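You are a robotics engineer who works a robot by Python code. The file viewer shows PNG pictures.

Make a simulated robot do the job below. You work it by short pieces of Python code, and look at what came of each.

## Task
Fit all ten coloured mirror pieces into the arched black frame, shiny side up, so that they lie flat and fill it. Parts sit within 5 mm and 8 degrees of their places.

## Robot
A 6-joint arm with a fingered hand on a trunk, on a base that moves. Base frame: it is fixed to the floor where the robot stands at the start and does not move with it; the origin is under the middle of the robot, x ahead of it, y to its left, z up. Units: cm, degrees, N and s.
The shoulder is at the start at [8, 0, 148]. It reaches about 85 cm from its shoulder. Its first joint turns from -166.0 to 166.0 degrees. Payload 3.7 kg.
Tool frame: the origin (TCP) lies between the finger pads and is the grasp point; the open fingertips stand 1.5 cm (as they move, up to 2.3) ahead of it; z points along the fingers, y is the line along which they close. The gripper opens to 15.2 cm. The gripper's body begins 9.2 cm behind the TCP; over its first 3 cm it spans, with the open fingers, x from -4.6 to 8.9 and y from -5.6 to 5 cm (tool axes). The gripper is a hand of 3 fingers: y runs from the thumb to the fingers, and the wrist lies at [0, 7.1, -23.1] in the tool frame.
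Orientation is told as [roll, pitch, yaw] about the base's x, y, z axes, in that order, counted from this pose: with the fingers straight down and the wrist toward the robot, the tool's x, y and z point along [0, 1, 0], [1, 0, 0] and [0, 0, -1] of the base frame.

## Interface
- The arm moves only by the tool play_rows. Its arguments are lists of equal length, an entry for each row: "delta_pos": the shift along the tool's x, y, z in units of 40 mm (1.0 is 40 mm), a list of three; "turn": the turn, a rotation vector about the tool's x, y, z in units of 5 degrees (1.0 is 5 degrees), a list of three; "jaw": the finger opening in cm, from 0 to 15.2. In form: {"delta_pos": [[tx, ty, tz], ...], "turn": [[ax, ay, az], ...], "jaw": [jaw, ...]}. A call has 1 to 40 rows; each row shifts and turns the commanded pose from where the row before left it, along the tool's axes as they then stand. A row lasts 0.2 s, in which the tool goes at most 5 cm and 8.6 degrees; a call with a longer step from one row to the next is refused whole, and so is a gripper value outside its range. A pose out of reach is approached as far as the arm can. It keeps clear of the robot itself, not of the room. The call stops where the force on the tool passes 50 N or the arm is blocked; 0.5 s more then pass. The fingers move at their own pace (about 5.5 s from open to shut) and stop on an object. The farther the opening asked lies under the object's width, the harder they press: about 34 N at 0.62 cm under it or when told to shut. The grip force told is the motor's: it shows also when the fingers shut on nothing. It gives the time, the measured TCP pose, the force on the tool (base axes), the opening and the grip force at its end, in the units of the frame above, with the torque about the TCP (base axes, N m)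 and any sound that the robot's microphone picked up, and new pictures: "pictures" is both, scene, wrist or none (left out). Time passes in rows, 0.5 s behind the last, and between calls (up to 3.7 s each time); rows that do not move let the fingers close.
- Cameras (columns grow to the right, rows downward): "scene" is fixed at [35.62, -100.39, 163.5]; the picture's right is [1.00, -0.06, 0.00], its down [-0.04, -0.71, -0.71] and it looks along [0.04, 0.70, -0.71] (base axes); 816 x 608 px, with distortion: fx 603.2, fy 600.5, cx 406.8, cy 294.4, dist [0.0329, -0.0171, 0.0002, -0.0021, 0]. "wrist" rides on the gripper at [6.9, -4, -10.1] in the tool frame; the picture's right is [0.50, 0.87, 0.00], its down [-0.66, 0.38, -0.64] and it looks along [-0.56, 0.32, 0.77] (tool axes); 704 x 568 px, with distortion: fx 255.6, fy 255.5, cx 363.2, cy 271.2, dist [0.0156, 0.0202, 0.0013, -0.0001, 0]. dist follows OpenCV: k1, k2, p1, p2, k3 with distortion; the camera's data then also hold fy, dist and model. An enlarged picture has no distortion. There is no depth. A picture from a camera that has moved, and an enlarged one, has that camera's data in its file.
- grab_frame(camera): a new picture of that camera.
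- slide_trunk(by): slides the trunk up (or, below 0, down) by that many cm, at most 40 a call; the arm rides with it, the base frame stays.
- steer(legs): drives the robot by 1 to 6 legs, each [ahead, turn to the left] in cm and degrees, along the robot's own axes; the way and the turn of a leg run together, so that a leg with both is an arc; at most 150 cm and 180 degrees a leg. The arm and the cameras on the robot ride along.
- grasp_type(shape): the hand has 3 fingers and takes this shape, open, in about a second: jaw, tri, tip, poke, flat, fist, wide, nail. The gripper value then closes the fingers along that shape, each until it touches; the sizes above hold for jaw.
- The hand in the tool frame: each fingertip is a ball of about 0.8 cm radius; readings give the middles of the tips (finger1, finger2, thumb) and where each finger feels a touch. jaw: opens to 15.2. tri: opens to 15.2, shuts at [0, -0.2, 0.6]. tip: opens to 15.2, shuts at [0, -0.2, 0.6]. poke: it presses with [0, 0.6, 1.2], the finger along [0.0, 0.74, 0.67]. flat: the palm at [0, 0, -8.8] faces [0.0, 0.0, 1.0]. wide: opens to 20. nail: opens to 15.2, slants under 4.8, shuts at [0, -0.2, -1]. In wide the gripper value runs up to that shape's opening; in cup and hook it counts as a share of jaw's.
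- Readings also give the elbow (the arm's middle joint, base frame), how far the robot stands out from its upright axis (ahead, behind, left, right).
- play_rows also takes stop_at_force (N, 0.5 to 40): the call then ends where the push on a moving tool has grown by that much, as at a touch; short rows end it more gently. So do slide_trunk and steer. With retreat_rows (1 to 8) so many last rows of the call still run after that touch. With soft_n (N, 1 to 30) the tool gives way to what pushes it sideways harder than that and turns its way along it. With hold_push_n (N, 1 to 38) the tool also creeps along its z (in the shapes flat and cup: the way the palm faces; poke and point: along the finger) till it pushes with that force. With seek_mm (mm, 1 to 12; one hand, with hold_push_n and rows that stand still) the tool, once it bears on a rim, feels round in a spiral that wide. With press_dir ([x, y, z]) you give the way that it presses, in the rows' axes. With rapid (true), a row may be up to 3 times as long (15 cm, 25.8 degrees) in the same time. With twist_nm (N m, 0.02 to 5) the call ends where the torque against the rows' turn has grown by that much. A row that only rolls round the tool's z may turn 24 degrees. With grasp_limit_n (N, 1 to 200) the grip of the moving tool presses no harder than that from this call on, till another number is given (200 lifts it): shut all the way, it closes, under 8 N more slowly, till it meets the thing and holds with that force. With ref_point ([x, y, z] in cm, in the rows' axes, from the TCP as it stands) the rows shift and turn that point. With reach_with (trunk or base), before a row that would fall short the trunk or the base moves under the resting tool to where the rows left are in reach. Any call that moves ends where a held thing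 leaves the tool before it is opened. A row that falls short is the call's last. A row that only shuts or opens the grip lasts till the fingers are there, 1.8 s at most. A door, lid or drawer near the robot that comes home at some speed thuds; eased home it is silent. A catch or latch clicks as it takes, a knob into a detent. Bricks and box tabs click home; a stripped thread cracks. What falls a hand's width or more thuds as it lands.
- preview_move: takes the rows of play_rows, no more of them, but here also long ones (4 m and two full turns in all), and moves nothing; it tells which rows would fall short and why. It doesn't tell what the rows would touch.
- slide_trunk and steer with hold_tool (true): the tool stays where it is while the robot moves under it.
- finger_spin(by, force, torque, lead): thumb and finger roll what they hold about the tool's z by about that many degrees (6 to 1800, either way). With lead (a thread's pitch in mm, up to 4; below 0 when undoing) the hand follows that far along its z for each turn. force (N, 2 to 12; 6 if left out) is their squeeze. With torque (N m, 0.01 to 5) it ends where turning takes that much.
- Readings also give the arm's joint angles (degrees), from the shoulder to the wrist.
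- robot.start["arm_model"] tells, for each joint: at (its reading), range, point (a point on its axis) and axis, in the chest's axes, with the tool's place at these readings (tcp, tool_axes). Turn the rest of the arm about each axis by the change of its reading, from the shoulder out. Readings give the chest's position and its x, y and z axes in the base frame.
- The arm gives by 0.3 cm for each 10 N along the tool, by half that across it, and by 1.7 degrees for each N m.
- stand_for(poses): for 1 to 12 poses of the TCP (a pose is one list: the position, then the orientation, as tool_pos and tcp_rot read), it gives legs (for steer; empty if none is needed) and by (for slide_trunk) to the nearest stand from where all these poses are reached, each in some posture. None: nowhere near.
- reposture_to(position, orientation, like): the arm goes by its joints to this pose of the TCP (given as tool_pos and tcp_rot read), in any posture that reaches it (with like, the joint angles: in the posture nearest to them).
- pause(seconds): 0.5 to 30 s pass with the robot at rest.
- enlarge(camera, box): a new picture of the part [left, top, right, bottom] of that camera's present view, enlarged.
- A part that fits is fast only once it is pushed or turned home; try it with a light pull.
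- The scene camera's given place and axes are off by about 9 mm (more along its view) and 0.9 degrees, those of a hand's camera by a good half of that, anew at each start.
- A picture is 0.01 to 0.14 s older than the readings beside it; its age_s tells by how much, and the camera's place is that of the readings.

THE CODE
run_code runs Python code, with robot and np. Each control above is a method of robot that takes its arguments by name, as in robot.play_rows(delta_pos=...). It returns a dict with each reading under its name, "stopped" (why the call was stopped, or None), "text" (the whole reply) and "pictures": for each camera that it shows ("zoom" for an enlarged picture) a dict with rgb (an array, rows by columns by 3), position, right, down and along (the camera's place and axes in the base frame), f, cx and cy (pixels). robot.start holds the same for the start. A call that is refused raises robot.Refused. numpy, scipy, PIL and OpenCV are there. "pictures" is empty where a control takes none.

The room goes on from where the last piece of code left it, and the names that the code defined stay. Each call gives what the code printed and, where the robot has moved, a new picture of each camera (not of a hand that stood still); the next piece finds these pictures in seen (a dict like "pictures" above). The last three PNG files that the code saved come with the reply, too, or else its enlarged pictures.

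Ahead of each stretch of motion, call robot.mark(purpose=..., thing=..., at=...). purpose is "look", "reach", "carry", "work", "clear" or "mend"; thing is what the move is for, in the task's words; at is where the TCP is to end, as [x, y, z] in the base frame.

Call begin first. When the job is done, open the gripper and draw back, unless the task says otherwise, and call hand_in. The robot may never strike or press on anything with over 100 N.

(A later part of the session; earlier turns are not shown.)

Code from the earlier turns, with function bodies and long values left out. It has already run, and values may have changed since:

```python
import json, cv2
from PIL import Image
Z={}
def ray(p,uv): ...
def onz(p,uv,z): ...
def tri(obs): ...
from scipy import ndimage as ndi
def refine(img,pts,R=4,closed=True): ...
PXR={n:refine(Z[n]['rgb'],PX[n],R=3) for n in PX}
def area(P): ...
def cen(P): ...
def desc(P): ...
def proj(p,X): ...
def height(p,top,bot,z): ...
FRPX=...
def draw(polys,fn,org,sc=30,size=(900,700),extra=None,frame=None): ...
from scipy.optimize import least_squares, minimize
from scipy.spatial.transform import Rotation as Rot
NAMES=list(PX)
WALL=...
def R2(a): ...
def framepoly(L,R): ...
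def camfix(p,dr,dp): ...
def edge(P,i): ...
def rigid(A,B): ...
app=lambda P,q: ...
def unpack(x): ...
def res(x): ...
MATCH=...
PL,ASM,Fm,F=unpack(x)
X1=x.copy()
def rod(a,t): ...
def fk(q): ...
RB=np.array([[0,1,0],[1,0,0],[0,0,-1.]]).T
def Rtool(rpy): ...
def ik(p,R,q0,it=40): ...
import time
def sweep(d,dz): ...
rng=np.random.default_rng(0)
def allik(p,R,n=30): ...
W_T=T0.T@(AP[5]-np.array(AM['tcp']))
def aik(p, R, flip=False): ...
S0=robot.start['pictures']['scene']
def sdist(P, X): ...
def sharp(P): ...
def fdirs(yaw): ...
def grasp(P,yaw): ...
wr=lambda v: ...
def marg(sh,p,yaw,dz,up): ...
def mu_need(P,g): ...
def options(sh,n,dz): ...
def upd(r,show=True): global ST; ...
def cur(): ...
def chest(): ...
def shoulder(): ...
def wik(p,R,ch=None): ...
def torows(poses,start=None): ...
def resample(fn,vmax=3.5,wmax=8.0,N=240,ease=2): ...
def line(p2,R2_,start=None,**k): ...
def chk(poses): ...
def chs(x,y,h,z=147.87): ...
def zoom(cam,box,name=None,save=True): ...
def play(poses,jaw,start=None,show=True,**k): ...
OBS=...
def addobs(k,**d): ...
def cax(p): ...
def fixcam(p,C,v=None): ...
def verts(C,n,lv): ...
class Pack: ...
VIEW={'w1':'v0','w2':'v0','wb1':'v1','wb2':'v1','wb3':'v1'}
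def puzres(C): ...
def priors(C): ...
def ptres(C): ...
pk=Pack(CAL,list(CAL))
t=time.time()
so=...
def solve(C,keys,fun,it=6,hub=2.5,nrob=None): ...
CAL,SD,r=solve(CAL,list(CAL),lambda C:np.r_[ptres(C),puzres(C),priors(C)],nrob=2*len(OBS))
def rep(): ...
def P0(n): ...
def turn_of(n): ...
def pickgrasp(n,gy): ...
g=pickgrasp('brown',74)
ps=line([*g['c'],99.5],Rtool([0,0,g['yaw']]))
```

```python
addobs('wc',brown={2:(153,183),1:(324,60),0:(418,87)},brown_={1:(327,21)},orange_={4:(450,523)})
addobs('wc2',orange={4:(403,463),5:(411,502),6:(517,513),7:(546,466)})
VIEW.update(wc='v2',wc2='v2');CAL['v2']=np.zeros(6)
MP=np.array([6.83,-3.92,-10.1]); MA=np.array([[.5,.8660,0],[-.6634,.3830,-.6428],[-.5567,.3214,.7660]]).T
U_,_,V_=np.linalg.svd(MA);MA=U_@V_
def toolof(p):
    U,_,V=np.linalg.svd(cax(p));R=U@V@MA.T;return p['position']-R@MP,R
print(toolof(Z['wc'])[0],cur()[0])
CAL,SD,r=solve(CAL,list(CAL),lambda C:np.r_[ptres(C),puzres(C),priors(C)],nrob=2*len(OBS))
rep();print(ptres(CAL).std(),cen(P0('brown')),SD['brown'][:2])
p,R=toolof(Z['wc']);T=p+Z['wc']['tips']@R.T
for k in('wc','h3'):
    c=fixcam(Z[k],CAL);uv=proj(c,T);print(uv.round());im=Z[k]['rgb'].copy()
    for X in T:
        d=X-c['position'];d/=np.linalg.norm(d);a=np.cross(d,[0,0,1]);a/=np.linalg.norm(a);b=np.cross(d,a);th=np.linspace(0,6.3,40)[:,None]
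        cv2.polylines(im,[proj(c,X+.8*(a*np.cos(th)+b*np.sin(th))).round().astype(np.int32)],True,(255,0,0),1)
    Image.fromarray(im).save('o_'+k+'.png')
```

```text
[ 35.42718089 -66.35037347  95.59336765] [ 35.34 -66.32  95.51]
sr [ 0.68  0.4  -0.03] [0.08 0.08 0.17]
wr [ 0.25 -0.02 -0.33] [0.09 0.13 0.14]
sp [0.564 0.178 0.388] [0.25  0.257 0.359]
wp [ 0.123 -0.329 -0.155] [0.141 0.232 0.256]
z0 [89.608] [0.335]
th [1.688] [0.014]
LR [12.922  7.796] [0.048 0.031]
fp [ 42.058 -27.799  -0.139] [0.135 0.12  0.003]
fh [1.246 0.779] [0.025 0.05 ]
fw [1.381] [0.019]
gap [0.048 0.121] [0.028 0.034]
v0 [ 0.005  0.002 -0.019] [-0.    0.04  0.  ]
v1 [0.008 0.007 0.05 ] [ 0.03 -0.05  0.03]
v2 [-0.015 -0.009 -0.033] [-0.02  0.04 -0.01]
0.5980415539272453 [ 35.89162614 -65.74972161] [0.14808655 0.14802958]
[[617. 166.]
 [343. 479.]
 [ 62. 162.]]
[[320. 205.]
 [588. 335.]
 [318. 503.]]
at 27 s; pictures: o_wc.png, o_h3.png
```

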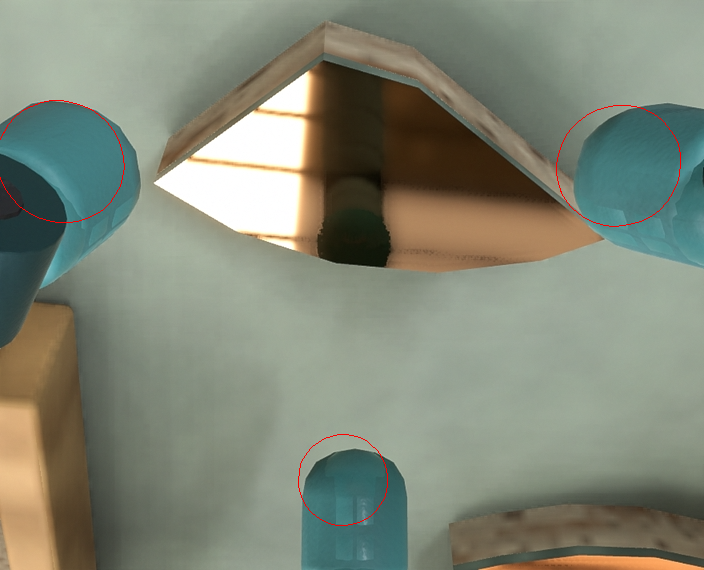

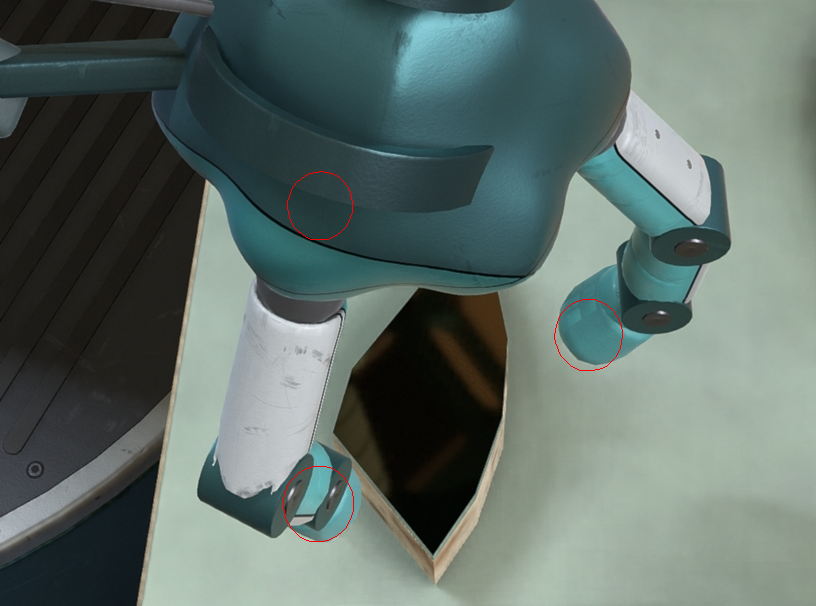

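```python
TIPOBS=[('wc',0,(635,166)),('wc',2,(77,163)),('wc',1,(354.5,495)),('h3',1,(592,329)),('h3',2,(325,502))]
TOOLV={'wc':'wc','h3':'wc'}
def tipres(C):
    r=[]
    for k,i,uv in TIPOBS:
        p,R=toolof(Z[TOOLV[k]]);r.append((proj(fixcam(Z[k],C),p+R@Z[k]['tips'][i])[0]-uv)/3.5)
    return np.concatenate(r)
CAL,SD,r=solve(CAL,list(CAL),lambda C:np.r_[ptres(C),tipres(C),puzres(C),priors(C)],nrob=2*len(OBS))
rep();print(ptres(CAL).std(),tipres(CAL).round(1),cen(P0('brown')),SD['brown'][:2])

GL=0.28
def prism(C,n,pose=None):
    # pose: [x,y,ztop,yaw,tx,ty] of the centroid, relative to how the piece lay at the start
    P=C[n].reshape(-1,2)
    if pose is None: return np.c_[P,np.full(len(P),C['z0'][0]+C['th'][0])],np.array([0,0,1.])
    M=Rot.from_rotvec([pose[4],pose[5],0]).as_matrix();L=(P-cen(P))@R2(pose[3]).T
    return np.c_[L,np.zeros(len(P))]@M.T+pose[:3],M[:,2]
def rings(C,n,pose=None):
    if n=='frame': return {'it':verts(C,'fi','t'),'ib':verts(C,'fi','b'),'ot':verts(C,'fo','t'),'ob':verts(C,'fo','b')}
    T,up=prism(C,n,pose);return {'t':T,'g':T-C['gl'][0]*up,'b':T-C['th'][0]*up}
CAL['gl']=np.array([GL])
def hits(o,X,T,up,th,eps=.02):
    E=np.roll(T,-1,0)-T;N=np.cross(E,up);N/=np.linalg.norm(N,axis=1)[:,None]
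    D=np.r_[(N*T).sum(1),up@T[0],-(up@T[0]-th)]-eps;N=np.vstack([N,up,-up])
    d=X-o;den=d@N.T;num=D-N@o;t=num/np.where(abs(den)<1e-12,1e-12,den)
    t0=np.where(den<0,t,-1e9).max(1);t1=np.where(den>0,t,1e9).min(1);return (t0<t1)&(t0<1)&(t1>0)
def handballs(p,R,tips):
    B=[]
    for t in tips:
        r=np.hypot(*t[:2]);u=np.r_[t[:2]/r,0]
        ch=[(t,1.0),(u*(r+1.2)+[0,0,t[2]-1.4],1.3),(u*(4.2+.66*r)+[0,0,-3.6],1.55),(u*4.+[0,0,-8.5],1.4)]
        for (a,ra),(b,rb) in zip(ch,ch[1:]):
            for s in np.linspace(0,1,5): B.append(np.r_[p+R@(a+s*(b-a)),ra+s*(rb-ra)])
    return np.array(B)
def hidden(cam,X,bodies,balls,C):
    o=cam['position'];h=np.zeros(len(X),bool)
    for T,up in bodies: h|=hits(o,X,T,up,C['th'][0])
    zt=C['z0'][0]+C['fh'][0];low=X[:,2]<zt-.01
    if low.any():
        for f in(1,.5):
            Q=(X+(o-X)*(f*(zt-X[:,2])/(o[2]-X[:,2]))[:,None])[:,:2]
            h|=low&(sdist(verts(C,'fi','t')[:,:2],Q)[0]>.01)&(sdist(verts(C,'fo','t')[:,:2],Q)[0]<-.01)
    if balls is not None:
        d=X-o;L=np.linalg.norm(d,axis=1);d=d/L[:,None];v=balls[:,:3]-o;s=np.clip(d@v.T,0,L[:,None])
        h|=((v*v).sum(1)[None]-2*s*(d@v.T)+s*s<balls[:,3]**2).any(1)
    return h
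def samples(cam,C,W,objs,balls,step=7):
    bodies=[prism(C,n,W.get(n)) for n in NAMES];H,Wd=cam['rgb'].shape[:2];out=[];o=cam['position']
    for n in objs:
        RG_=rings(C,n,W.get(n))
        for lv,V in RG_.items():
            for i in range(len(V)):
                a,b=V[i],V[(i+1)%len(V)]
                if min((a-o)@cam['along'],(b-o)@cam['along'])<1: continue
                uv=proj(cam,[a,b]);L=np.linalg.norm(uv[1]-uv[0]);m=min(int(L/step),150)
                if m<1: continue
                t=(uv[1]-uv[0])/L;nn=np.array([-t[1],t[0]])
                if lv in('g','b','ib','ob'):
                    top=RG_['t' if lv in'gb' else lv[0]+'t'][i]
                    if abs((proj(cam,top)[0]-uv[0])@nn)<3.5: continue
                s=(np.arange(m)+.5)/m;X=a+s[:,None]*(b-a);u=proj(cam,X)
                for x_,u_ in zip(X,u):
                    if 4<u_[0]<Wd-5 and 4<u_[1]<H-5: out.append((n,lv,i,x_,u_,nn))
    if not out: return out
    h=hidden(cam,np.array([s[3] for s in out]),bodies,balls,C)
    return [s for s,k in zip(out,h) if not k]
def grads(p):
    if 'G' not in p:
        im=cv2.GaussianBlur((255*(p['rgb']/255.)**.75).astype(np.float32),(0,0),.8)
        p['G']=(cv2.Sobel(im,cv2.CV_32F,1,0,ksize=3)/8,cv2.Sobel(im,cv2.CV_32F,0,1,ksize=3)/8)
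    return p['G']
def profiles(p,S,R):
    Gx,Gy=grads(p);U=np.array([s[4] for s in S]);N=np.array([s[5] for s in S]);o=np.arange(-R,R+.01,.5);T=np.stack([N[:,1],-N[:,0]],1);gn=0;gt=0
    for k in(-2,0,2):
        Q=(U[:,None]+k*T[:,None]+o[None,:,None]*N[:,None]).astype(np.float32)
        gx=cv2.remap(Gx,Q[...,0],Q[...,1],cv2.INTER_LINEAR);gy=cv2.remap(Gy,Q[...,0],Q[...,1],cv2.INTER_LINEAR)
        gn=gn+(gx*N[:,0,None,None]+gy*N[:,1,None,None])/3;gt=gt+(gx*T[:,0,None,None]+gy*T[:,1,None,None])/3
    return o,np.maximum(np.linalg.norm(gn,axis=2)-2*np.linalg.norm(gt,axis=2),0)
def peaks(p,S,R,thr=2.0):
    if not S: return []
    o,pr=profiles(p,S,R+1);out=[]
    for s,v in zip(S,pr):
        j=np.where((v[1:-1]>v[:-2])&(v[1:-1]>=v[2:])&(v[1:-1]>max(thr,.35*v.max())))[0]+1
        if not len(j): continue
        j=j[np.argmax(np.sqrt(v[j])/(1+(o[j]/R)**2*2))];d=.5*(v[j-1]-v[j+1])/(v[j-1]-2*v[j]+v[j+1]-1e-9)
        out.append((s[0],s[1],s[2],s[4]+s[5]*(o[j]+.5*d)))
    return out
def group(E):
    G={}
    for n,lv,i,uv in E: G.setdefault((n,lv),[]).append((i,*uv))
    return {k:(np.array(v)[:,0].astype(int),np.array(v)[:,1:]) for k,v in G.items()}
def edgeres(cam,G,RI):
    r=[np.zeros(0)]
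    for (n,lv),(i,uv) in G.items():
        u=proj(cam,RI[n][lv]);a=u[i];t=u[(i+1)%len(u)]-a;t/=np.linalg.norm(t,axis=1)[:,None];d=uv-a
        r.append((t[:,0]*d[:,1]-t[:,1]*d[:,0])*(.6 if lv in('b','ob','ib') else 1))
    return np.concatenate(r)
def overlay(p,S,fn,E=None):
    im=p['rgb'].copy()
    for s in S: cv2.circle(im,tuple(int(round(v*4)) for v in s[4]),4,(255,0,0) if s[1] in('t','it','ot') else (255,255,0),-1,cv2.LINE_AA,2)
    Image.fromarray(im).save(fn)
def ballsof(p):
    if 'tool' not in p or 'tips' not in p: return None
    B=handballs(*p['tool'],p['tips'])
    if p['cam']=='scene':
        q,R=p['tool'];B=np.vstack([B,np.r_[q+R@[0,0,-11.5],5],np.r_[q+R@[0,2,-17],3.8],np.r_[q+R@[0,7,-23],5]])
    return B
for k in('wc','wb2'):
    c=fixcam(Z[k],CAL,CAL[VIEW[k]]);S=samples(c,CAL,{},NAMES+['frame'],ballsof(Z[k]));overlay(Z[k],S,'o_'+k+'.png');print(len(S),len(peaks(Z[k],S,2.5)))
```

```text
sr [ 0.7   0.38 -0.05] [0.08 0.08 0.13]
wr [ 0.22  0.   -0.29] [0.09 0.1  0.11]
sp [0.435 0.083 0.201] [0.148 0.109 0.196]
wp [-0.071 -0.41  -0.082] [0.037 0.036 0.074]
z0 [89.566] [0.073]
th [1.687] [0.014]
LR [12.901  7.785] [0.033 0.023]
fp [ 41.981 -27.981  -0.139] [0.091 0.087 0.002]
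fh [1.24  0.775] [0.025 0.05 ]
fw [1.378] [0.019]
gap [0.046 0.122] [0.028 0.034]
v0 [ 0.036 -0.017 -0.016] [-0.04 -0.01 -0.03]
v1 [-0.011  0.035  0.071] [ 0.   -0.03  0.04]
v2 [-0.056  0.037 -0.031] [0.   0.03 0.  ]
0.6073549659453318 [-0.6  1.3 -0.9  1.1 -0.3 -3.1 -0.1 -0.3 -1.  -1.5] [ 35.80572119 -65.88231546] [0.04445702 0.040706  ]
361 334
497 446
at 27 s; pictures: o_wc.png, o_wb2.png
```

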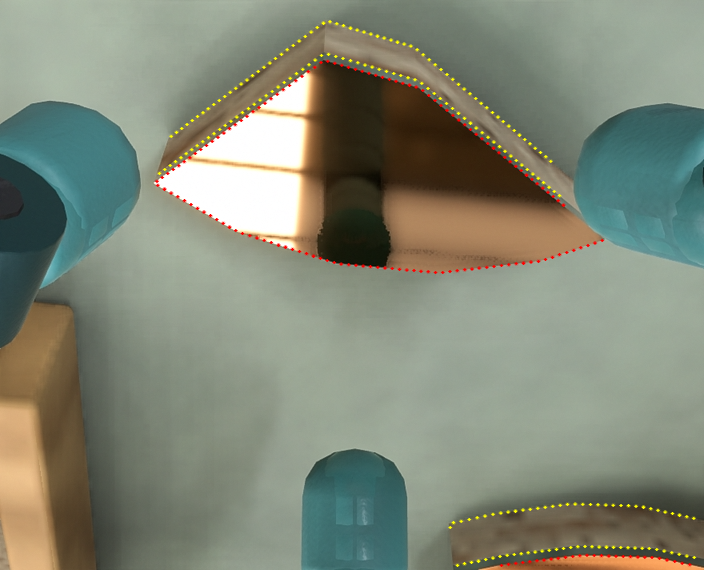

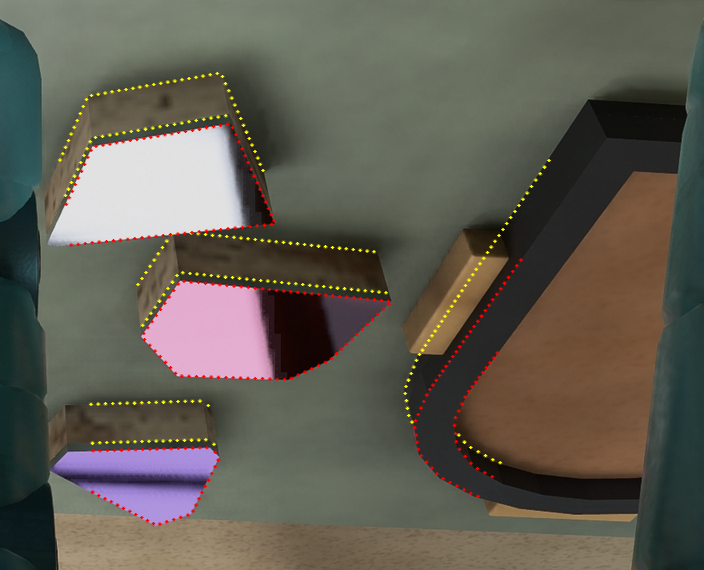

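```python
c=fixcam(Z['h3'],CAL);p,R=toolof(Z['wc']);u=R@[-.866,.5,0];nn=np.cross(u,[0,0,1.])
for uv,off in(((690,248),1.2),((656,319),1.1)):
    d=ray(c,uv)[0];s=((p+nn*off-c['position'])@nn)/(d@nn);X=c['position']+s*d-p;print('hub',X@u,-X[2])
TP=[None]
def true():
    w=robot.grab_frame(camera='wrist')['pictures']['wrist'];TP[0]=toolof(w);return TP[0]
def rpy(R): return Rot.from_matrix(R@RB.T).as_euler('xyz',degrees=True)
def tshow(): p,R=true();print('  true',p.round(2),rpy(R).round(2));return p,R
g=pickgrasp('brown',74);ZT=CAL['z0'][0]+CAL['th'][0]
st=tshow();tgt=np.r_[g['c'],ZT+.35];print(tgt,g['yaw'])
ps=line(tgt,Rtool([0,0,g['yaw']]),st,vmax=1.3)
r=play(ps,5.4,st);tshow()
def still(n,jaw,show=True,**k): return upd(robot.play_rows(delta_pos=[[0,0,0]]*n,turn=[[0,0,0]]*n,jaw=[float(jaw)]*n,**k),show)
r=still(2,0,'all',grasp_limit_n=8);tshow()
zoom('wrist',[263,180,463,341],'g1')
zoom('scene',proj(S0,cur()[0])[0].tolist()*2+np.array([-70,-50,70,55]),'g1s')
```

```text
hub 6.2577782124802654 -5.363023569302555
hub 5.592129983486986 -1.9150774881117059
  true [ 35.43 -66.35  95.59] [-0.06 -0.37 59.19]
[ 35.38029566 -66.40749685  91.60284708] 59.23597652075662
t 28.1 pos [35.41, -66.37, 91.55] rot [-0.1, 0.1, 59.2] F [-0.1, 0.2, -0.7] w 5.4 ff 0.0 stop None
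  tips [[2.97, 1.69, 0.69], [-3.02, 1.71, 0.65], [0.02, -3.49, 0.58]] []
  true [ 35.32 -66.51  91.53] [-0.23  0.09 59.17]
time_s: 29.6
tool_pos: [35.39, -66.34, 91.54]
tcp_rot: [-0.1, 0.1, 59.2]
ft_force: [-0.4, -0.4, -1.2]
mean force: [0.0, -0.32, 0.1]
ft_torque: [-0.01, -0.04, -0.04]
gripper_width: 3.89
finger_force: 7.8
shape: jaw
fingertips: [[2.24, 1.16, 0.53], [-2.41, 1.41, 0.56], [0.0, -2.67, 0.58]]
touch: [[1.71, 1.23, 0.49], [-1.9, 1.24, 0.6], [-0.15, -2.16, 0.6]]
joint angles: [25.5, 33.7, 0.0, 57.5, -37.2, -75.3, -109.9]
elbow: [24.1, -38.69, 117.48]
joints allow a turn about the tool's z of: [40.0, -50.0]
trunk travel left (down, up): [-80.0, 4.0]
robot x, y, heading: [4.77, -16.43, -29.9]
stands out: [57.9, 26.8, 30.4, 34.9]
chest position: [4.8, -16.47, 143.9]
chest axes: [[0.867, -0.4983, 0.0], [0.4983, 0.867, 0.0001], [0.0, -0.0001, 1.0]]
  true [ 35.31 -66.48  91.52] [-0.23  0.09 59.16]
at 30 s; pictures: scene, wrist, g1.png, g1s.png
```

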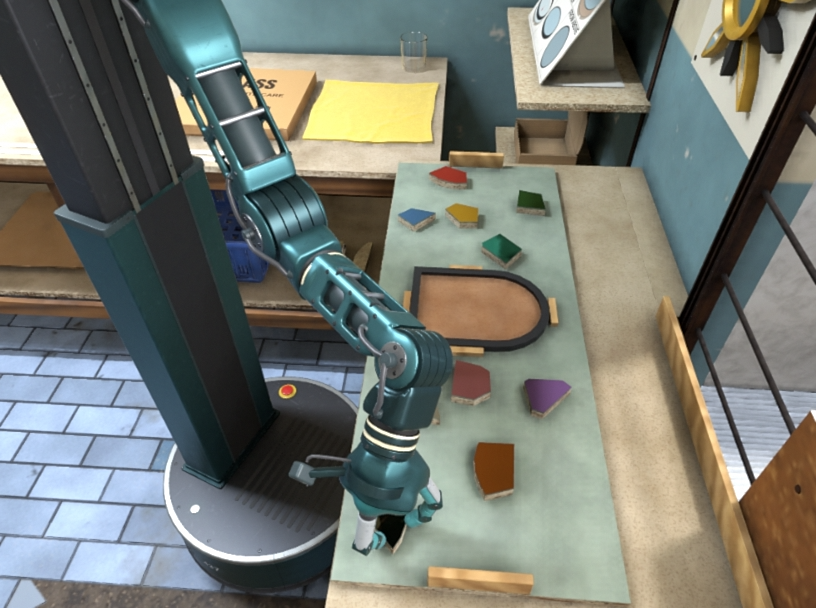

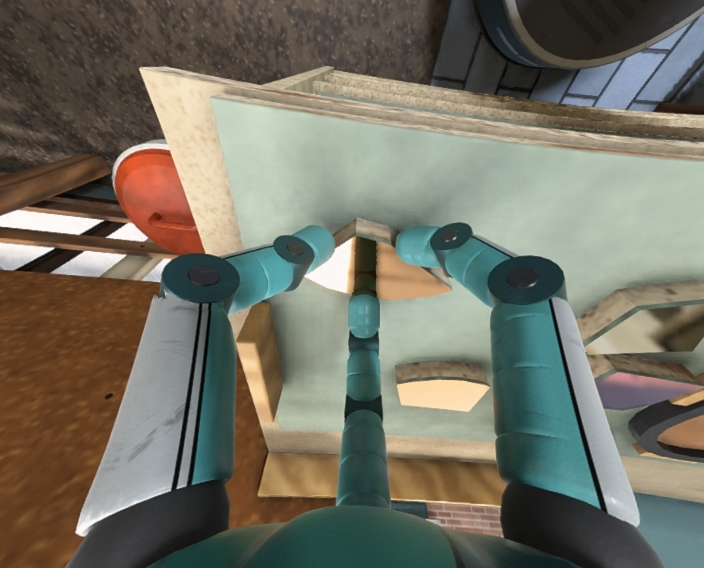

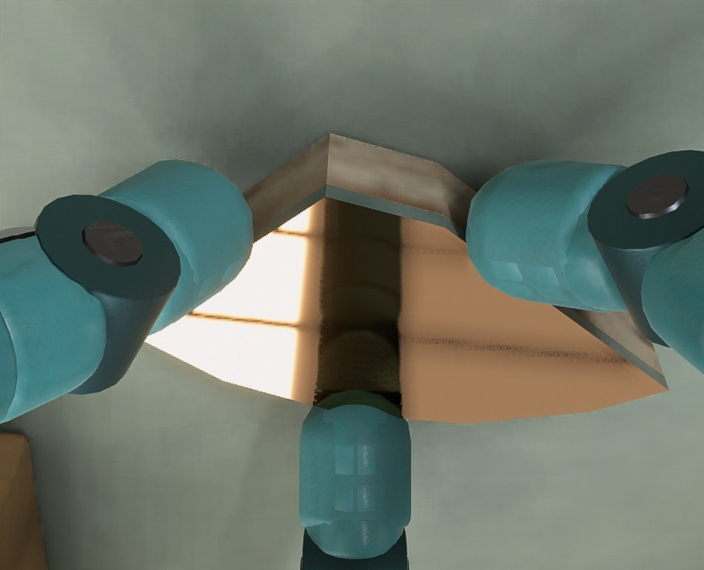

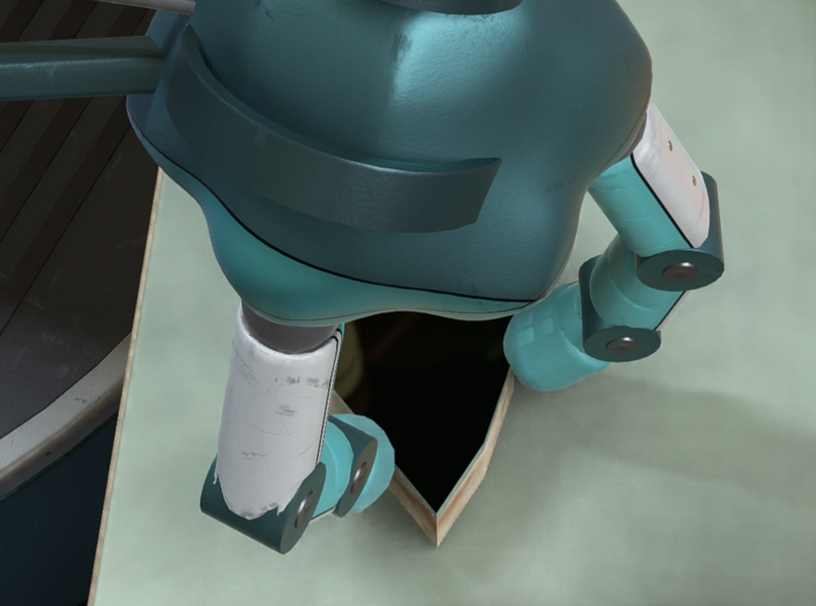

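```python
def handballs(p,R,tips):
    B=[]
    for t in tips:
        r=np.hypot(*t[:2]);u=np.r_[t[:2]/r,0]
        ch=[(t,1.0),(u*(r+1.4)+[0,0,t[2]-2.4],1.4),(u*(3.7+.62*r)+[0,0,-5.3],1.6),(u*3.+[0,0,-9.5],1.4)]
        for (a,ra),(b,rb) in zip(ch,ch[1:]):
            for s in np.linspace(0,1,6): B.append(np.r_[p+R@(a+s*(b-a)),ra+s*(rb-ra)])
    return np.array(B)
W={}   # present poses of the pieces that were moved
def pose0(n): return np.r_[cen(P0(n)),CAL['z0'][0]+CAL['th'][0],0,0,0]
def fit(keys,free,ref=(),v=None,sv=(.08,.15),show=True,R0=14):
    # free: {piece: prior sigmas (xy, z, yaw deg, tilt deg)}; ref: things taken as known
    P={'v':np.zeros(6) if v is None else v.copy()};SG={'v':np.r_[[sv[0]]*3,[np.radians(sv[1])]*3]}
    for n,s in free.items():
        P[n]=np.array(W.get(n,pose0(n)),float);SG[n]=np.array([s[0],s[0],s[1],np.radians(s[2]),np.radians(s[3]),np.radians(s[3])])
    PR={k:q.copy() for k,q in P.items()};PR['v']=np.zeros(6);objs=list(free)+list(ref)
    Wof=lambda P:{**W,**{n:P[n] for n in free}}
    # coarse search, one thing at a time
    for key,ob in ([('v',list(ref))] if ref else [])+[(n,[n]) for n in free]:
        Js=[];Ps=[]
        for k in keys:
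            if key=='v' and Z[k]['cam']!='wrist': continue
            cam=fixcam(Z[k],CAL,P['v']);S=samples(cam,CAL,Wof(P),ob,ballsof(Z[k]),10)
            if not S: continue
            S.sort(key=lambda s:(s[0],s[1]));G=group([(s[0],s[1],s[2],s[4]) for s in S]);wt=np.array([.6 if s[1] in('b','ob','ib') else 1 for s in S])
            J=np.zeros((len(S),6))
            for j in range(6):
                Q=dict(P);Q[key]=P[key]+1e-4*np.eye(6)[j]
                J[:,j]=-edgeres(fixcam(Z[k],CAL,Q['v']),G,{n:rings(CAL,n,Wof(Q).get(n)) for n in ob})/wt/1e-4
            o,pr=profiles(Z[k],S,3*R0);Js.append(J);Ps.append(wt[:,None]*pr/(pr+6))
        if not Js: continue
        J=np.vstack(Js);pr=np.vstack(Ps);ii=np.arange(len(J));D=rng.normal(size=(4000,6))*SG[key];D[0]=0
        for sm,sc in((5,.35),(3,.2),(2,.1),(1,.05),(.5,.025),(.5,0)):
            q=ndi.gaussian_filter1d(pr,sm,axis=1);q[:,[0,-1]]=0
            sc_=q[ii[None],np.clip(np.round((D@J.T-o[0])*2).astype(int),0,len(o)-1)].sum(1)-.3*((D/SG[key])**2).sum(1)
            top=D[np.argsort(-sc_)[:40]];best=top[0];D=np.vstack([top,np.repeat(top,40,0)+rng.normal(size=(1600,6))*SG[key]*sc])
        P[key]=P[key]+best
    for R in(3,2):
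        GG={}
        for k in keys:
            cam=fixcam(Z[k],CAL,P['v']);GG[k]=group(peaks(Z[k],samples(cam,CAL,Wof(P),objs,ballsof(Z[k])),R))
        def fun(P):
            RI={n:rings(CAL,n,Wof(P).get(n)) for n in objs}
            return np.concatenate([edgeres(fixcam(Z[k],CAL,P['v']),GG[k],RI)/2 for k in keys]+[(P[k]-PR[k])/SG[k] for k in P])
        nr=len(fun(P))-6*len(P);P,sd,r=solve(P,list(P),fun,it=3,hub=.5,nrob=nr)
    RI={n:rings(CAL,n,Wof(P).get(n)) for n in objs}
    if show:
        print('  view',P['v'][:3].round(3),np.degrees(P['v'][3:]).round(2))
        for n in objs:
            s=''
            for k in keys:
                e=edgeres(fixcam(Z[k],CAL,P['v']),{q:g for q,g in GG[k].items() if q[0]==n},RI)
                if len(e): s+=' %s:%d/%.2f'%(k,len(e),np.median(abs(e)))
            if n in free: print('  ',n,P[n][:3].round(2),np.degrees(P[n][3:]).round(1),'d',(P[n]-PR[n])[:3].round(2),s)
            elif s: print('   ref',n,s)
    for n in free: W[n]=P[n]
    for k in keys:
        cam=fixcam(Z[k],CAL,P['v']);overlay(Z[k],samples(cam,CAL,W,objs,ballsof(Z[k]),12),'o_'+k+'.png')
        Z[k]['v']=P['v'];Z[k]['GG']=GG[k];Z[k]['W']={n:q.copy() for n,q in W.items()}
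    return P['v']
zoom('wrist',[340,230,704,523],'g1w',False)
v=fit(['g1w','g1','g1s'],{'brown':(.15,.05,2,1)},['orange','grey','maroon','frame'])
```

```text
view [0.016 0.156 0.146] [-0.02  0.08 -0.01]
   brown [ 35.88 -65.77  91.31] [0.4 0.2 0.7] d [0.08 0.11 0.06]  g1w:44/0.26 g1:131/0.19 g1s:64/0.15
   ref orange  g1w:59/0.18
   ref grey  g1w:95/0.24
   ref maroon  g1w:78/0.29
   ref frame  g1w:103/0.27
at 30 s; pictures: o_g1w.png, o_g1.png, o_g1s.png
```

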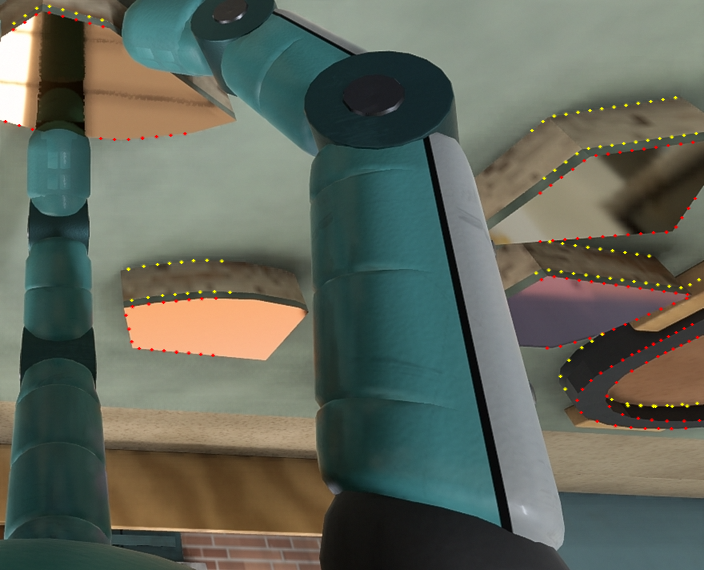

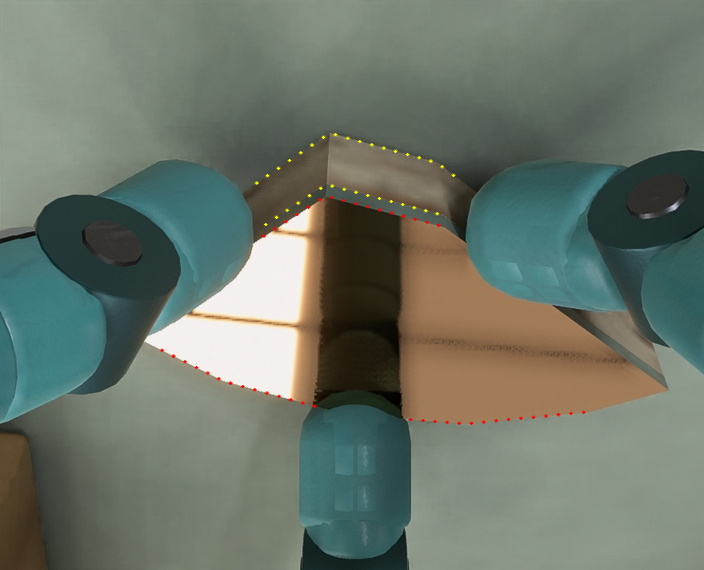

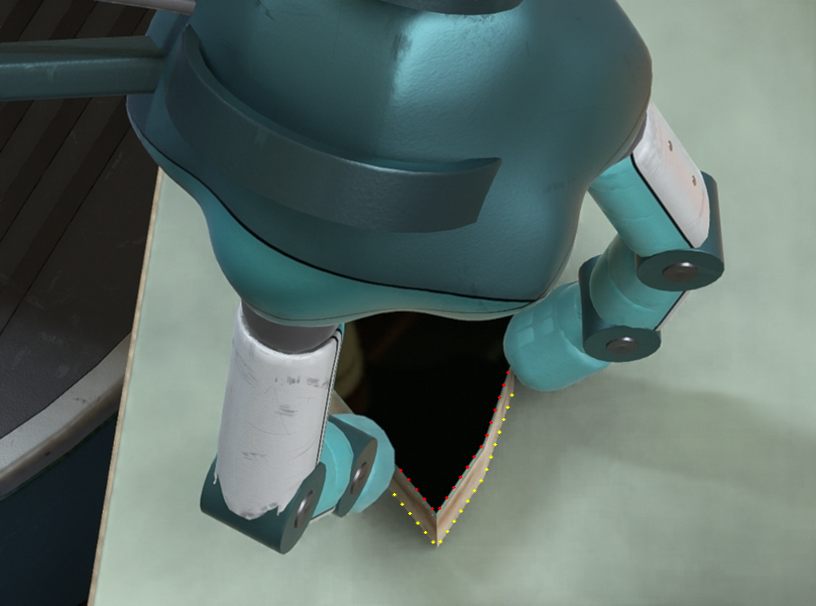

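```python
def hand(k):
    p,R=toolof(Z[k]);v=Z[k]['v'];M=Rot.from_rotvec(v[3:]).as_matrix();t=Z[k]['tool'][0]
    return t+M@(p-t)+v[:3],M@R
def pmat(q): return np.array(q[:3]),Rot.from_rotvec([q[4],q[5],0]).as_matrix()@Rot.from_euler('z',q[3]).as_matrix()
def toolfor(H,now,want):
    a,A=pmat(now);b,B=pmat(want);M=B@A.T;return b+M@(H[0]-a),M@H[1]
def zfloor(): return CAL['z0'][0]+CAL['fh'][0]-CAL['fh'][1]
def slot(n,off=(0,0,0),up=0):
    a=CAL['a_'+n];return np.r_[app(a[:2]+off[:2],CAL['fp']),zfloor()+CAL['th'][0]+up,a[2]+CAL['fp'][2]+np.radians(off[2]),0,0]
def rel(n,q=None):
    q=W[n] if q is None else q;s=slot(n);return np.r_[R2(-CAL['fp'][2])@(q[:2]-s[:2]),wr(np.degrees(q[3]-s[3])),q[2]-s[2]]
ss=lambda t:(lambda t:t*t*(3-2*t))(np.clip(t,0,1))
def transit(A,B,ztr,show=True,need=3.5,vmax=4.2,wmax=8.2):
    sh=shoulder();azf=lambda p:np.degrees(np.arctan2(p[1]-sh[1],p[0]-sh[0]))
    y1,y2=rpy(A[1])[2],rpy(B[1])[2];p1,p2=wr(y1-azf(A[0])),wr(y2-azf(B[0]));dy=p2-p1+azf(B[0])-azf(A[0])
    e1=Rot.from_matrix(A[1]@Rtool([0,0,y1]).T).as_rotvec();e2=Rot.from_matrix(B[1]@Rtool([0,0,y2]).T).as_rotvec()
    need=min(need,wik(*A)[1]-1.5,wik(*B)[1]-1.5);best=None
    for lean in(0,4,8,12,16,20,25,30,36,42,50):
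        for beta,bulge in((0,0),(0,-3),(0,3),(.5,0),(0,6),(1,0),(.5,4),(1,4)):
            def fn(s,lean=lean,beta=beta,bulge=bulge):
                u=ss((s-.07)/.86);f=lambda t:max(0,1-t)**2
                z=ztr-(ztr-A[0][2])*f(s/.25)-(ztr-B[0][2])*f((1-s)/.25)
                R=Rot.from_rotvec(e1+(e2-e1)*u).as_matrix()@Rtool([0,0,y1+u*dy]);p=A[0]+u*(B[0]-A[0])
                p=p+beta*((1-u)*A[1]@W_T+u*B[1]@W_T-R@W_T);p[2]=z
                a=np.radians(azf(p));b=np.sin(np.pi*u);p=p+bulge*b*np.array([np.cos(a),np.sin(a),0])
                L=np.radians(lean)*b;p[2]+=5*np.sin(L)
                return p,Rot.from_rotvec(L*np.array([np.sin(a),-np.cos(a),0])).as_matrix()@R
            o=[wik(*fn(s)) for s in np.linspace(0,1,41)];m=min(x_[1] for x_ in o)
            if m>-50 and max(abs(a[0]-b[0]).max() for a,b in zip(o,o[1:]))>60: m=-60
            if best is None or m>best[0]: best=(m,lean,beta,bulge,fn)
            if m>=need: break
        if best[0]>=need: break
    ps=resample(best[4],vmax,wmax)
    if show: print('  transit psi %.0f -> %.0f turn %.0f margin %.1f lean %s beta %s bulge %s rows %d'%(p1,p2,dy,*best[:4],len(ps)),chk(ps))
    return ps
def preview(ps,start,jaw=0):
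    dp,tn=torows(ps[:40],start);t=robot.preview_move(delta_pos=dp,turn=tn,jaw=[jaw]*len(dp))['text'];ok=t.startswith('every row is in reach')
    if not ok: print(t)
    return ok
NS=[0]
def look(free,ref=(),sbox=True,wide=True,**k):
    NS[0]+=1;i=NS[0];keys=[]
    if wide: zoom('wrist',[103,70,623,489],'b%d'%i,False);keys.append('b%d'%i)
    zoom('wrist',[228,170,498,388],'a%d'%i,False);keys.append('a%d'%i)
    if sbox is not False:
        c=cur()[0].copy();c[2]=91.5
        zoom('scene',proj(fixcam(S0,CAL),c)[0].tolist()*2+np.array([-68,-51,68,51]) if sbox is True else sbox,'s%d'%i,False);keys.append('s%d'%i)
    fit(keys,free,ref,**k);H=hand('a%d'%i);print('  hand',H[0].round(2),rpy(H[1]).round(2));return H
H=hand('g1');n='brown'
B=toolfor(H,W[n],slot(n,(-.1,0,0),1.25));ps=transit(H,B,95.8)
if preview(ps,H):
    robot.mark(purpose='carry',thing='brown mirror piece',at=(B[0]-[0,0,1.2]).round(1).tolist())
    r=play(ps,0,H);W[n]=slot(n,(-.1,0,0),1.25);print(B[0],rpy(B[1]))
    H=look({n:(.2,.15,1.5,1.2)},['frame']+[m for m in NAMES if m!=n],sv=(.15,.2));print(rel(n))
```

```text
transit psi 122 -> 78 turn 6 margin 8.1 lean 0 beta 0 bulge 0 rows 14 (np.float64(8.2), array([ -26.,   41.,   48.,  -38., -101.,  -73.]))
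t 32.9 pos [59.99, -30.87, 92.94] rot [-0.6, -0.1, 65.4] F [0.6, -1.1, -0.3] w 3.88 ff 8.1 stop None
  tips [[2.35, 1.25, 0.63], [-2.41, 1.41, 0.56], [0.0, -2.67, 0.58]] ['touch: [[1.68, 1.15, 0.55], [-1.88, 1.18, 0.61], [-0.15, -2.1, 0.57]]']
[ 60.00183627 -30.82230305  93.31676529] [-0.85841346 -0.08593026 65.53667151]
  view [-0.125 -0.063  0.154] [ 0.12 -0.    0.09]
   brown [ 60.25 -30.44  92.81] [6.8 0.  0.1] d [-0.25 -0.22 -0.16]  b1:43/0.22 a1:97/0.16 s1:37/0.26
   ref frame  b1:251/0.08 a1:59/0.11 s1:345/0.43
   ref teal  b1:50/0.34 s1:17/0.14
   ref purple  b1:5/0.63
  hand [ 59.76 -31.04  93.17] [-0.57 -0.12 65.42]
[-0.31190342 -0.25552029  0.04468227  1.0907235 ]
at 33 s; pictures: scene, wrist, o_b1.png, o_a1.png, o_s1.png
```

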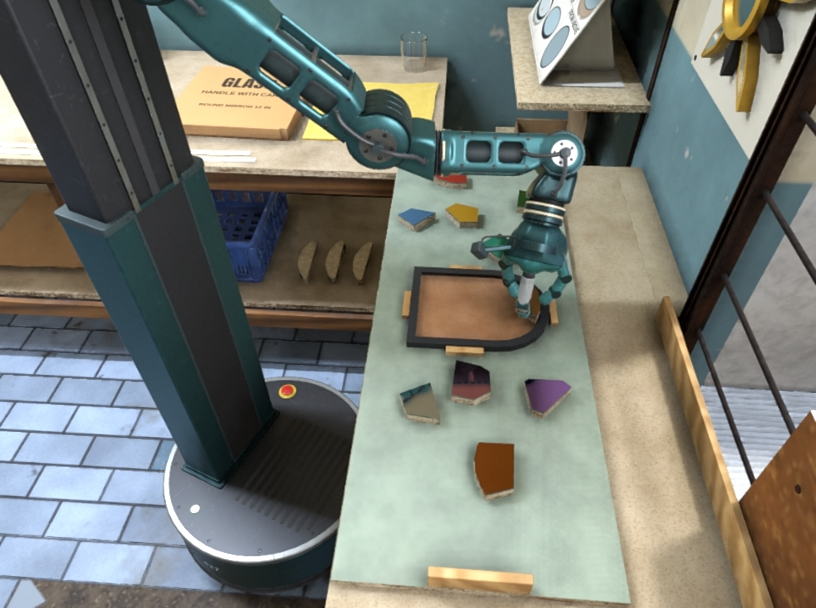

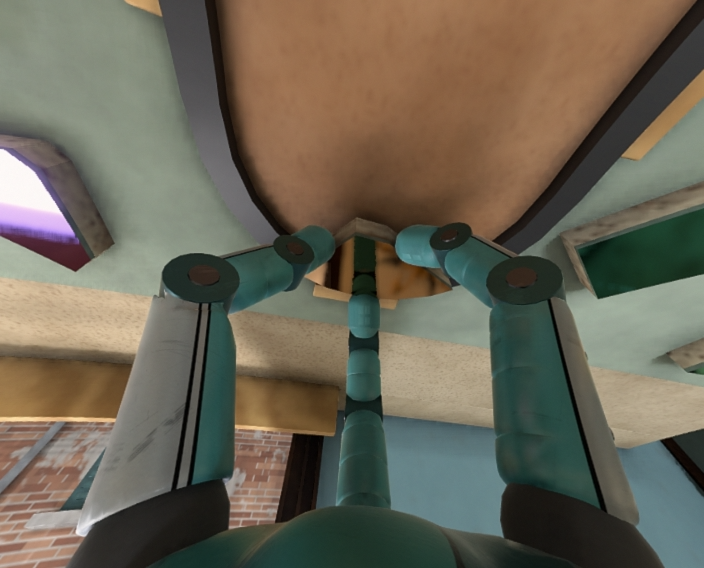

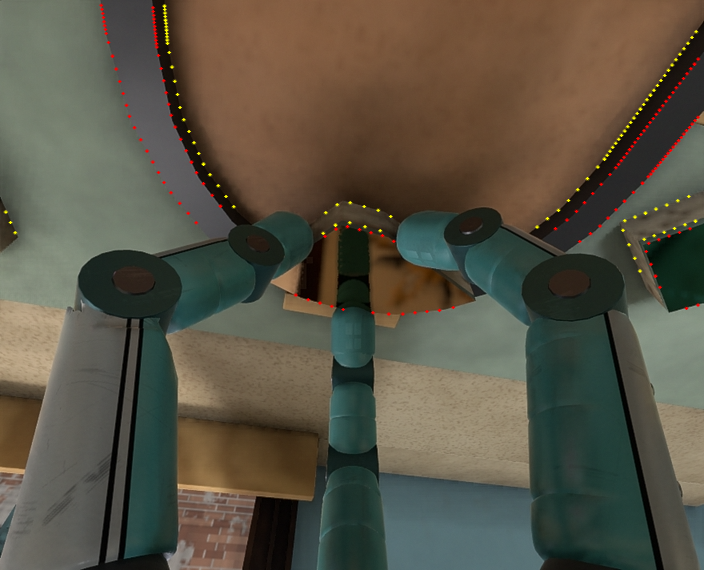

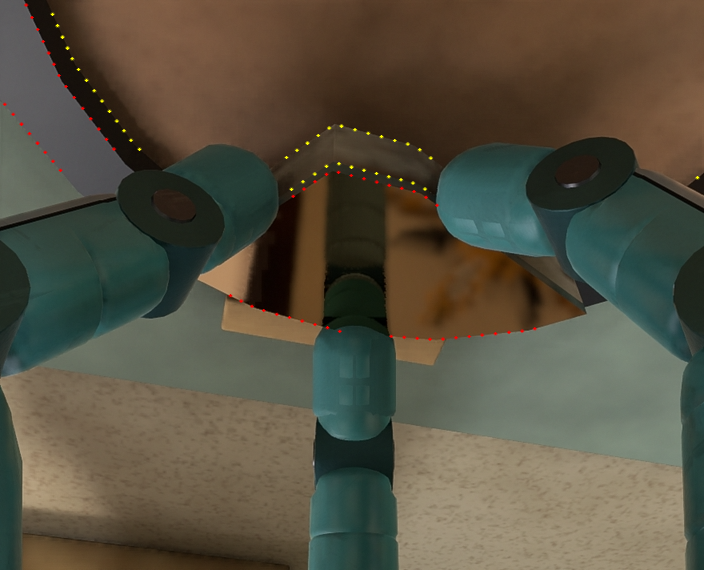

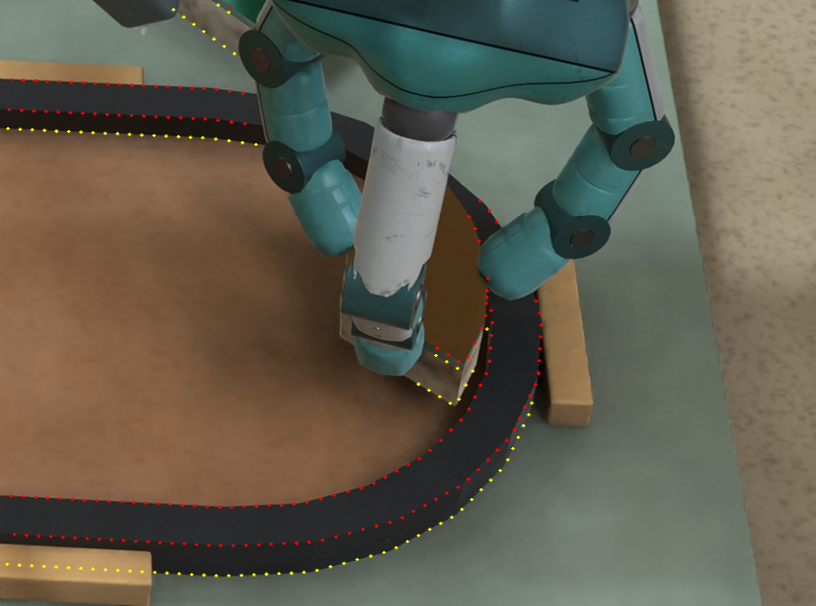

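```python
VIEW.update(g1w='v3',b1='v4',a1='v4');CAL['v3']=Z['g1w']['v'];CAL['v4']=Z['a1']['v']
BAK=NAMES+['fl','fr','w1','w2','wb1','wb2','wb3','wc','wc2','g1w','b1','a1']
def priors(C):
    return np.concatenate([C['sr']/np.radians(.6),C['sp']/.7,C['wr']/np.radians(.35),C['wp']/.35]+[C[v]/np.r_[[.07]*3,[np.radians(.1)]*3] for v in sorted(set(VIEW.values()))])
def ba():
    global CAL,SD
    GGs={}
    for k in BAK:
        Wk=Z[k].get('W',{});cam=fixcam(Z[k],CAL,CAL.get(VIEW.get(k)))
        ob=[k] if k in NAMES else ['frame'] if k in('fl','fr') else [n for n in NAMES if n not in Wk]+['frame']
        GGs[k]=group(peaks(Z[k],samples(cam,CAL,Wk,ob,ballsof(Z[k])),2.5))
    C0=dict(CAL)
    def er(C):
        RI={n:rings(C,n) for n in NAMES+['frame']}
        return np.concatenate([edgeres(fixcam(Z[k],C,C.get(VIEW.get(k))),GGs[k],RI)/1.5 for k in BAK])
    nr=len(er(CAL));t=time.time()
    CAL,SD,r=solve(CAL,list(CAL),lambda C:np.r_[er(C),tipres(C),puzres(C),priors(C),np.concatenate([(C[n]-C0[n]-np.tile((C[n]-C0[n]).reshape(-1,2).mean(0),len(C[n])//2))/.05 for n in NAMES])],it=3,hub=.6,nrob=nr)
    print(nr,np.median(abs(r[:nr]))*1.5,time.time()-t)
ba();rep();print(CAL['gl'],puzres(CAL).std())
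fit(['b1','a1','s1'],{n:(.1,.1,1,1)},['frame']+[m for m in NAMES if m!=n],v=CAL['v4'],sv=(.1,.15));H=hand('a1');print(H[0],rel(n))
```

```text
5620 0.10774931193364344 3.0001208782196045
sr [ 0.64  0.56 -0.06] [0.04 0.03 0.07]
wr [ 0.3  -0.01 -0.27] [0.05 0.07 0.07]
sp [0.667 0.02  0.43 ] [0.082 0.068 0.125]
wp [-0.063 -0.387 -0.131] [0.03  0.032 0.065]
z0 [89.485] [0.065]
th [1.7] [0.005]
LR [12.953  7.797] [0.017 0.01 ]
fp [ 41.976 -27.955  -0.14 ] [0.052 0.048 0.001]
fh [1.285 0.789] [0.008 0.008]
fw [1.379] [0.004]
gap [0.064 0.114] [0.025 0.028]
v0 [ 0.022 -0.026 -0.019] [-0.01  0.   -0.04]
v1 [0.003 0.079 0.016] [-0.   -0.03  0.  ]
v2 [-0.056  0.038 -0.078] [-0.    0.02 -0.02]
v3 [0.007 0.121 0.064] [-0.01 -0.01 -0.  ]
v4 [-0.06  -0.043  0.091] [0.01 0.01 0.08]
[0.29895489] 0.2072083122420251
  view [-0.066 -0.05   0.09 ] [ 0.05 -0.    0.06]
   brown [ 60.32 -30.42  92.75] [ 6.8 -0.1  0.3] d [ 0.06  0.02 -0.06]  b1:45/0.22 a1:96/0.12 s1:40/0.25
   ref frame  b1:251/0.06 a1:60/0.14 s1:344/0.10
   ref teal  b1:49/0.18 s1:15/0.06
   ref purple  b1:5/0.01
[ 59.81687598 -31.03167782  93.10561973] [-0.30807616 -0.24170004  0.05297867  1.07070119]
at 33 s; pictures: o_b1.png, o_a1.png, o_s1.png
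```

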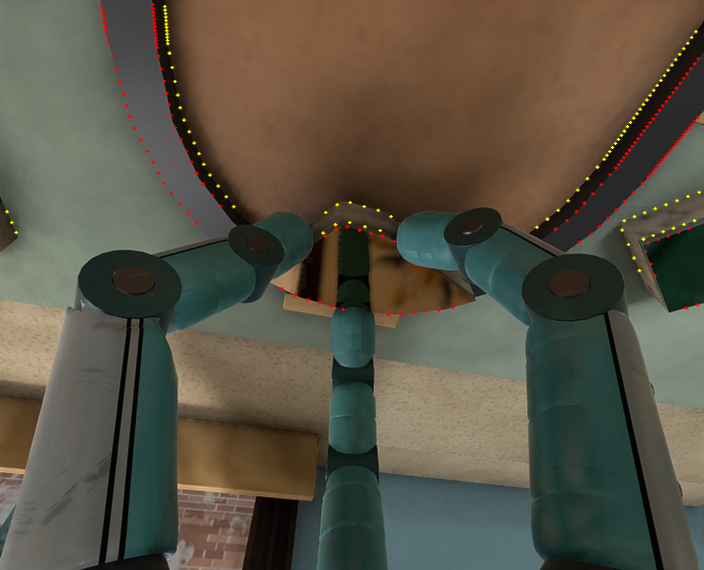

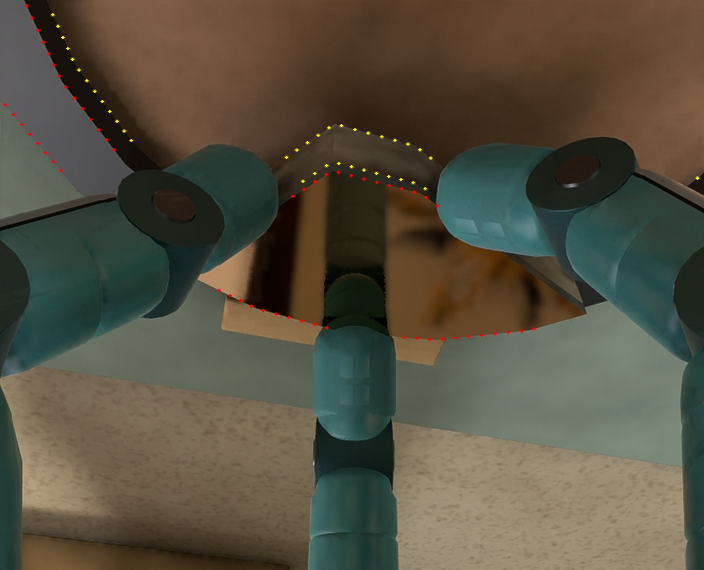

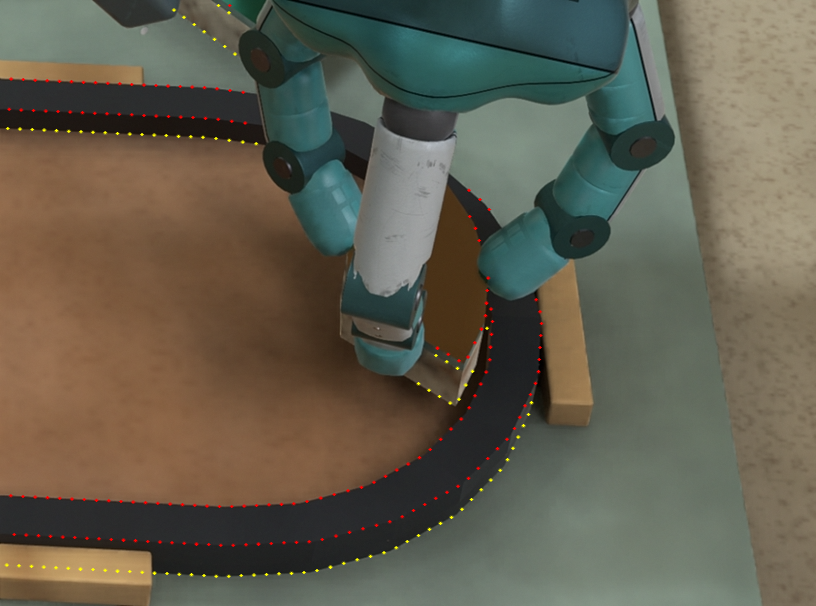

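```python
def via(H,n,wants,vmax=.3):
    ps=[];st=H
    for w_ in wants:
        B=toolfor(H,W[n],w_);ps+=line(*B,st,vmax=vmax,wmax=2,ease=0);st=B
    return ps
def others(n): return ['frame']+[m for m in NAMES if m not in ([n] if isinstance(n,str) else n)]
def clear(n,q=None):
    T=prism(CAL,n,W[n] if q is None else q)[0][:,:2];Fp=verts(CAL,'fi','t')[:,:2];o={'wall':round(float(-sdist(Fp,T)[0].max()),2)}
    for m in W:
        if m!=n:
            U=prism(CAL,m,W[m])[0][:,:2];d=min(sdist(U,T)[0].min(),sdist(T,U)[0].min())
            if d<.8: o[m]=round(float(d),2)
    return o
w_=slot(n,(.09,0,0),.1)
r=play(via(H,n,[slot(n,(-.08,0,0),.55),w_]),0,H,stop_at_force=4);W[n]=w_
H=look({n:(.1,.1,1,1)},others(n));print(rel(n),clear(n))
```

```text
t 34.4 pos [60.38, -30.61, 92.05] rot [-0.7, -0.2, 65.5] F [-0.6, 0.0, -0.3] w 3.91 ff 8.0 stop None
  tips [[2.35, 1.43, 0.62], [-2.41, 1.41, 0.56], [0.0, -2.67, 0.58]] ['touch: [[1.82, 1.24, 0.61], [-1.94, 1.23, 0.56], [-0.23, -2.13, 0.58]]']
  view [-0.156 -0.007  0.009] [ 0.05  0.11 -0.02]
   brown [ 60.77 -30.2   91.79] [6.9 0.  0.3] d [0.02 0.04 0.01]  b2:47/0.08 a2:98/0.09 s2:31/0.12
   ref frame  b2:237/0.07 a2:89/0.14 s2:327/0.09
   ref teal  b2:39/0.13 s2:19/0.12
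  hand [ 60.29 -30.81  92.13] [-0.6  -0.16 65.46]
[0.10531116 0.04448922 0.1539072  0.11106902] {'wall': 0.0}
at 34 s; pictures: scene, wrist, o_b2.png, o_a2.png, o_s2.png
```

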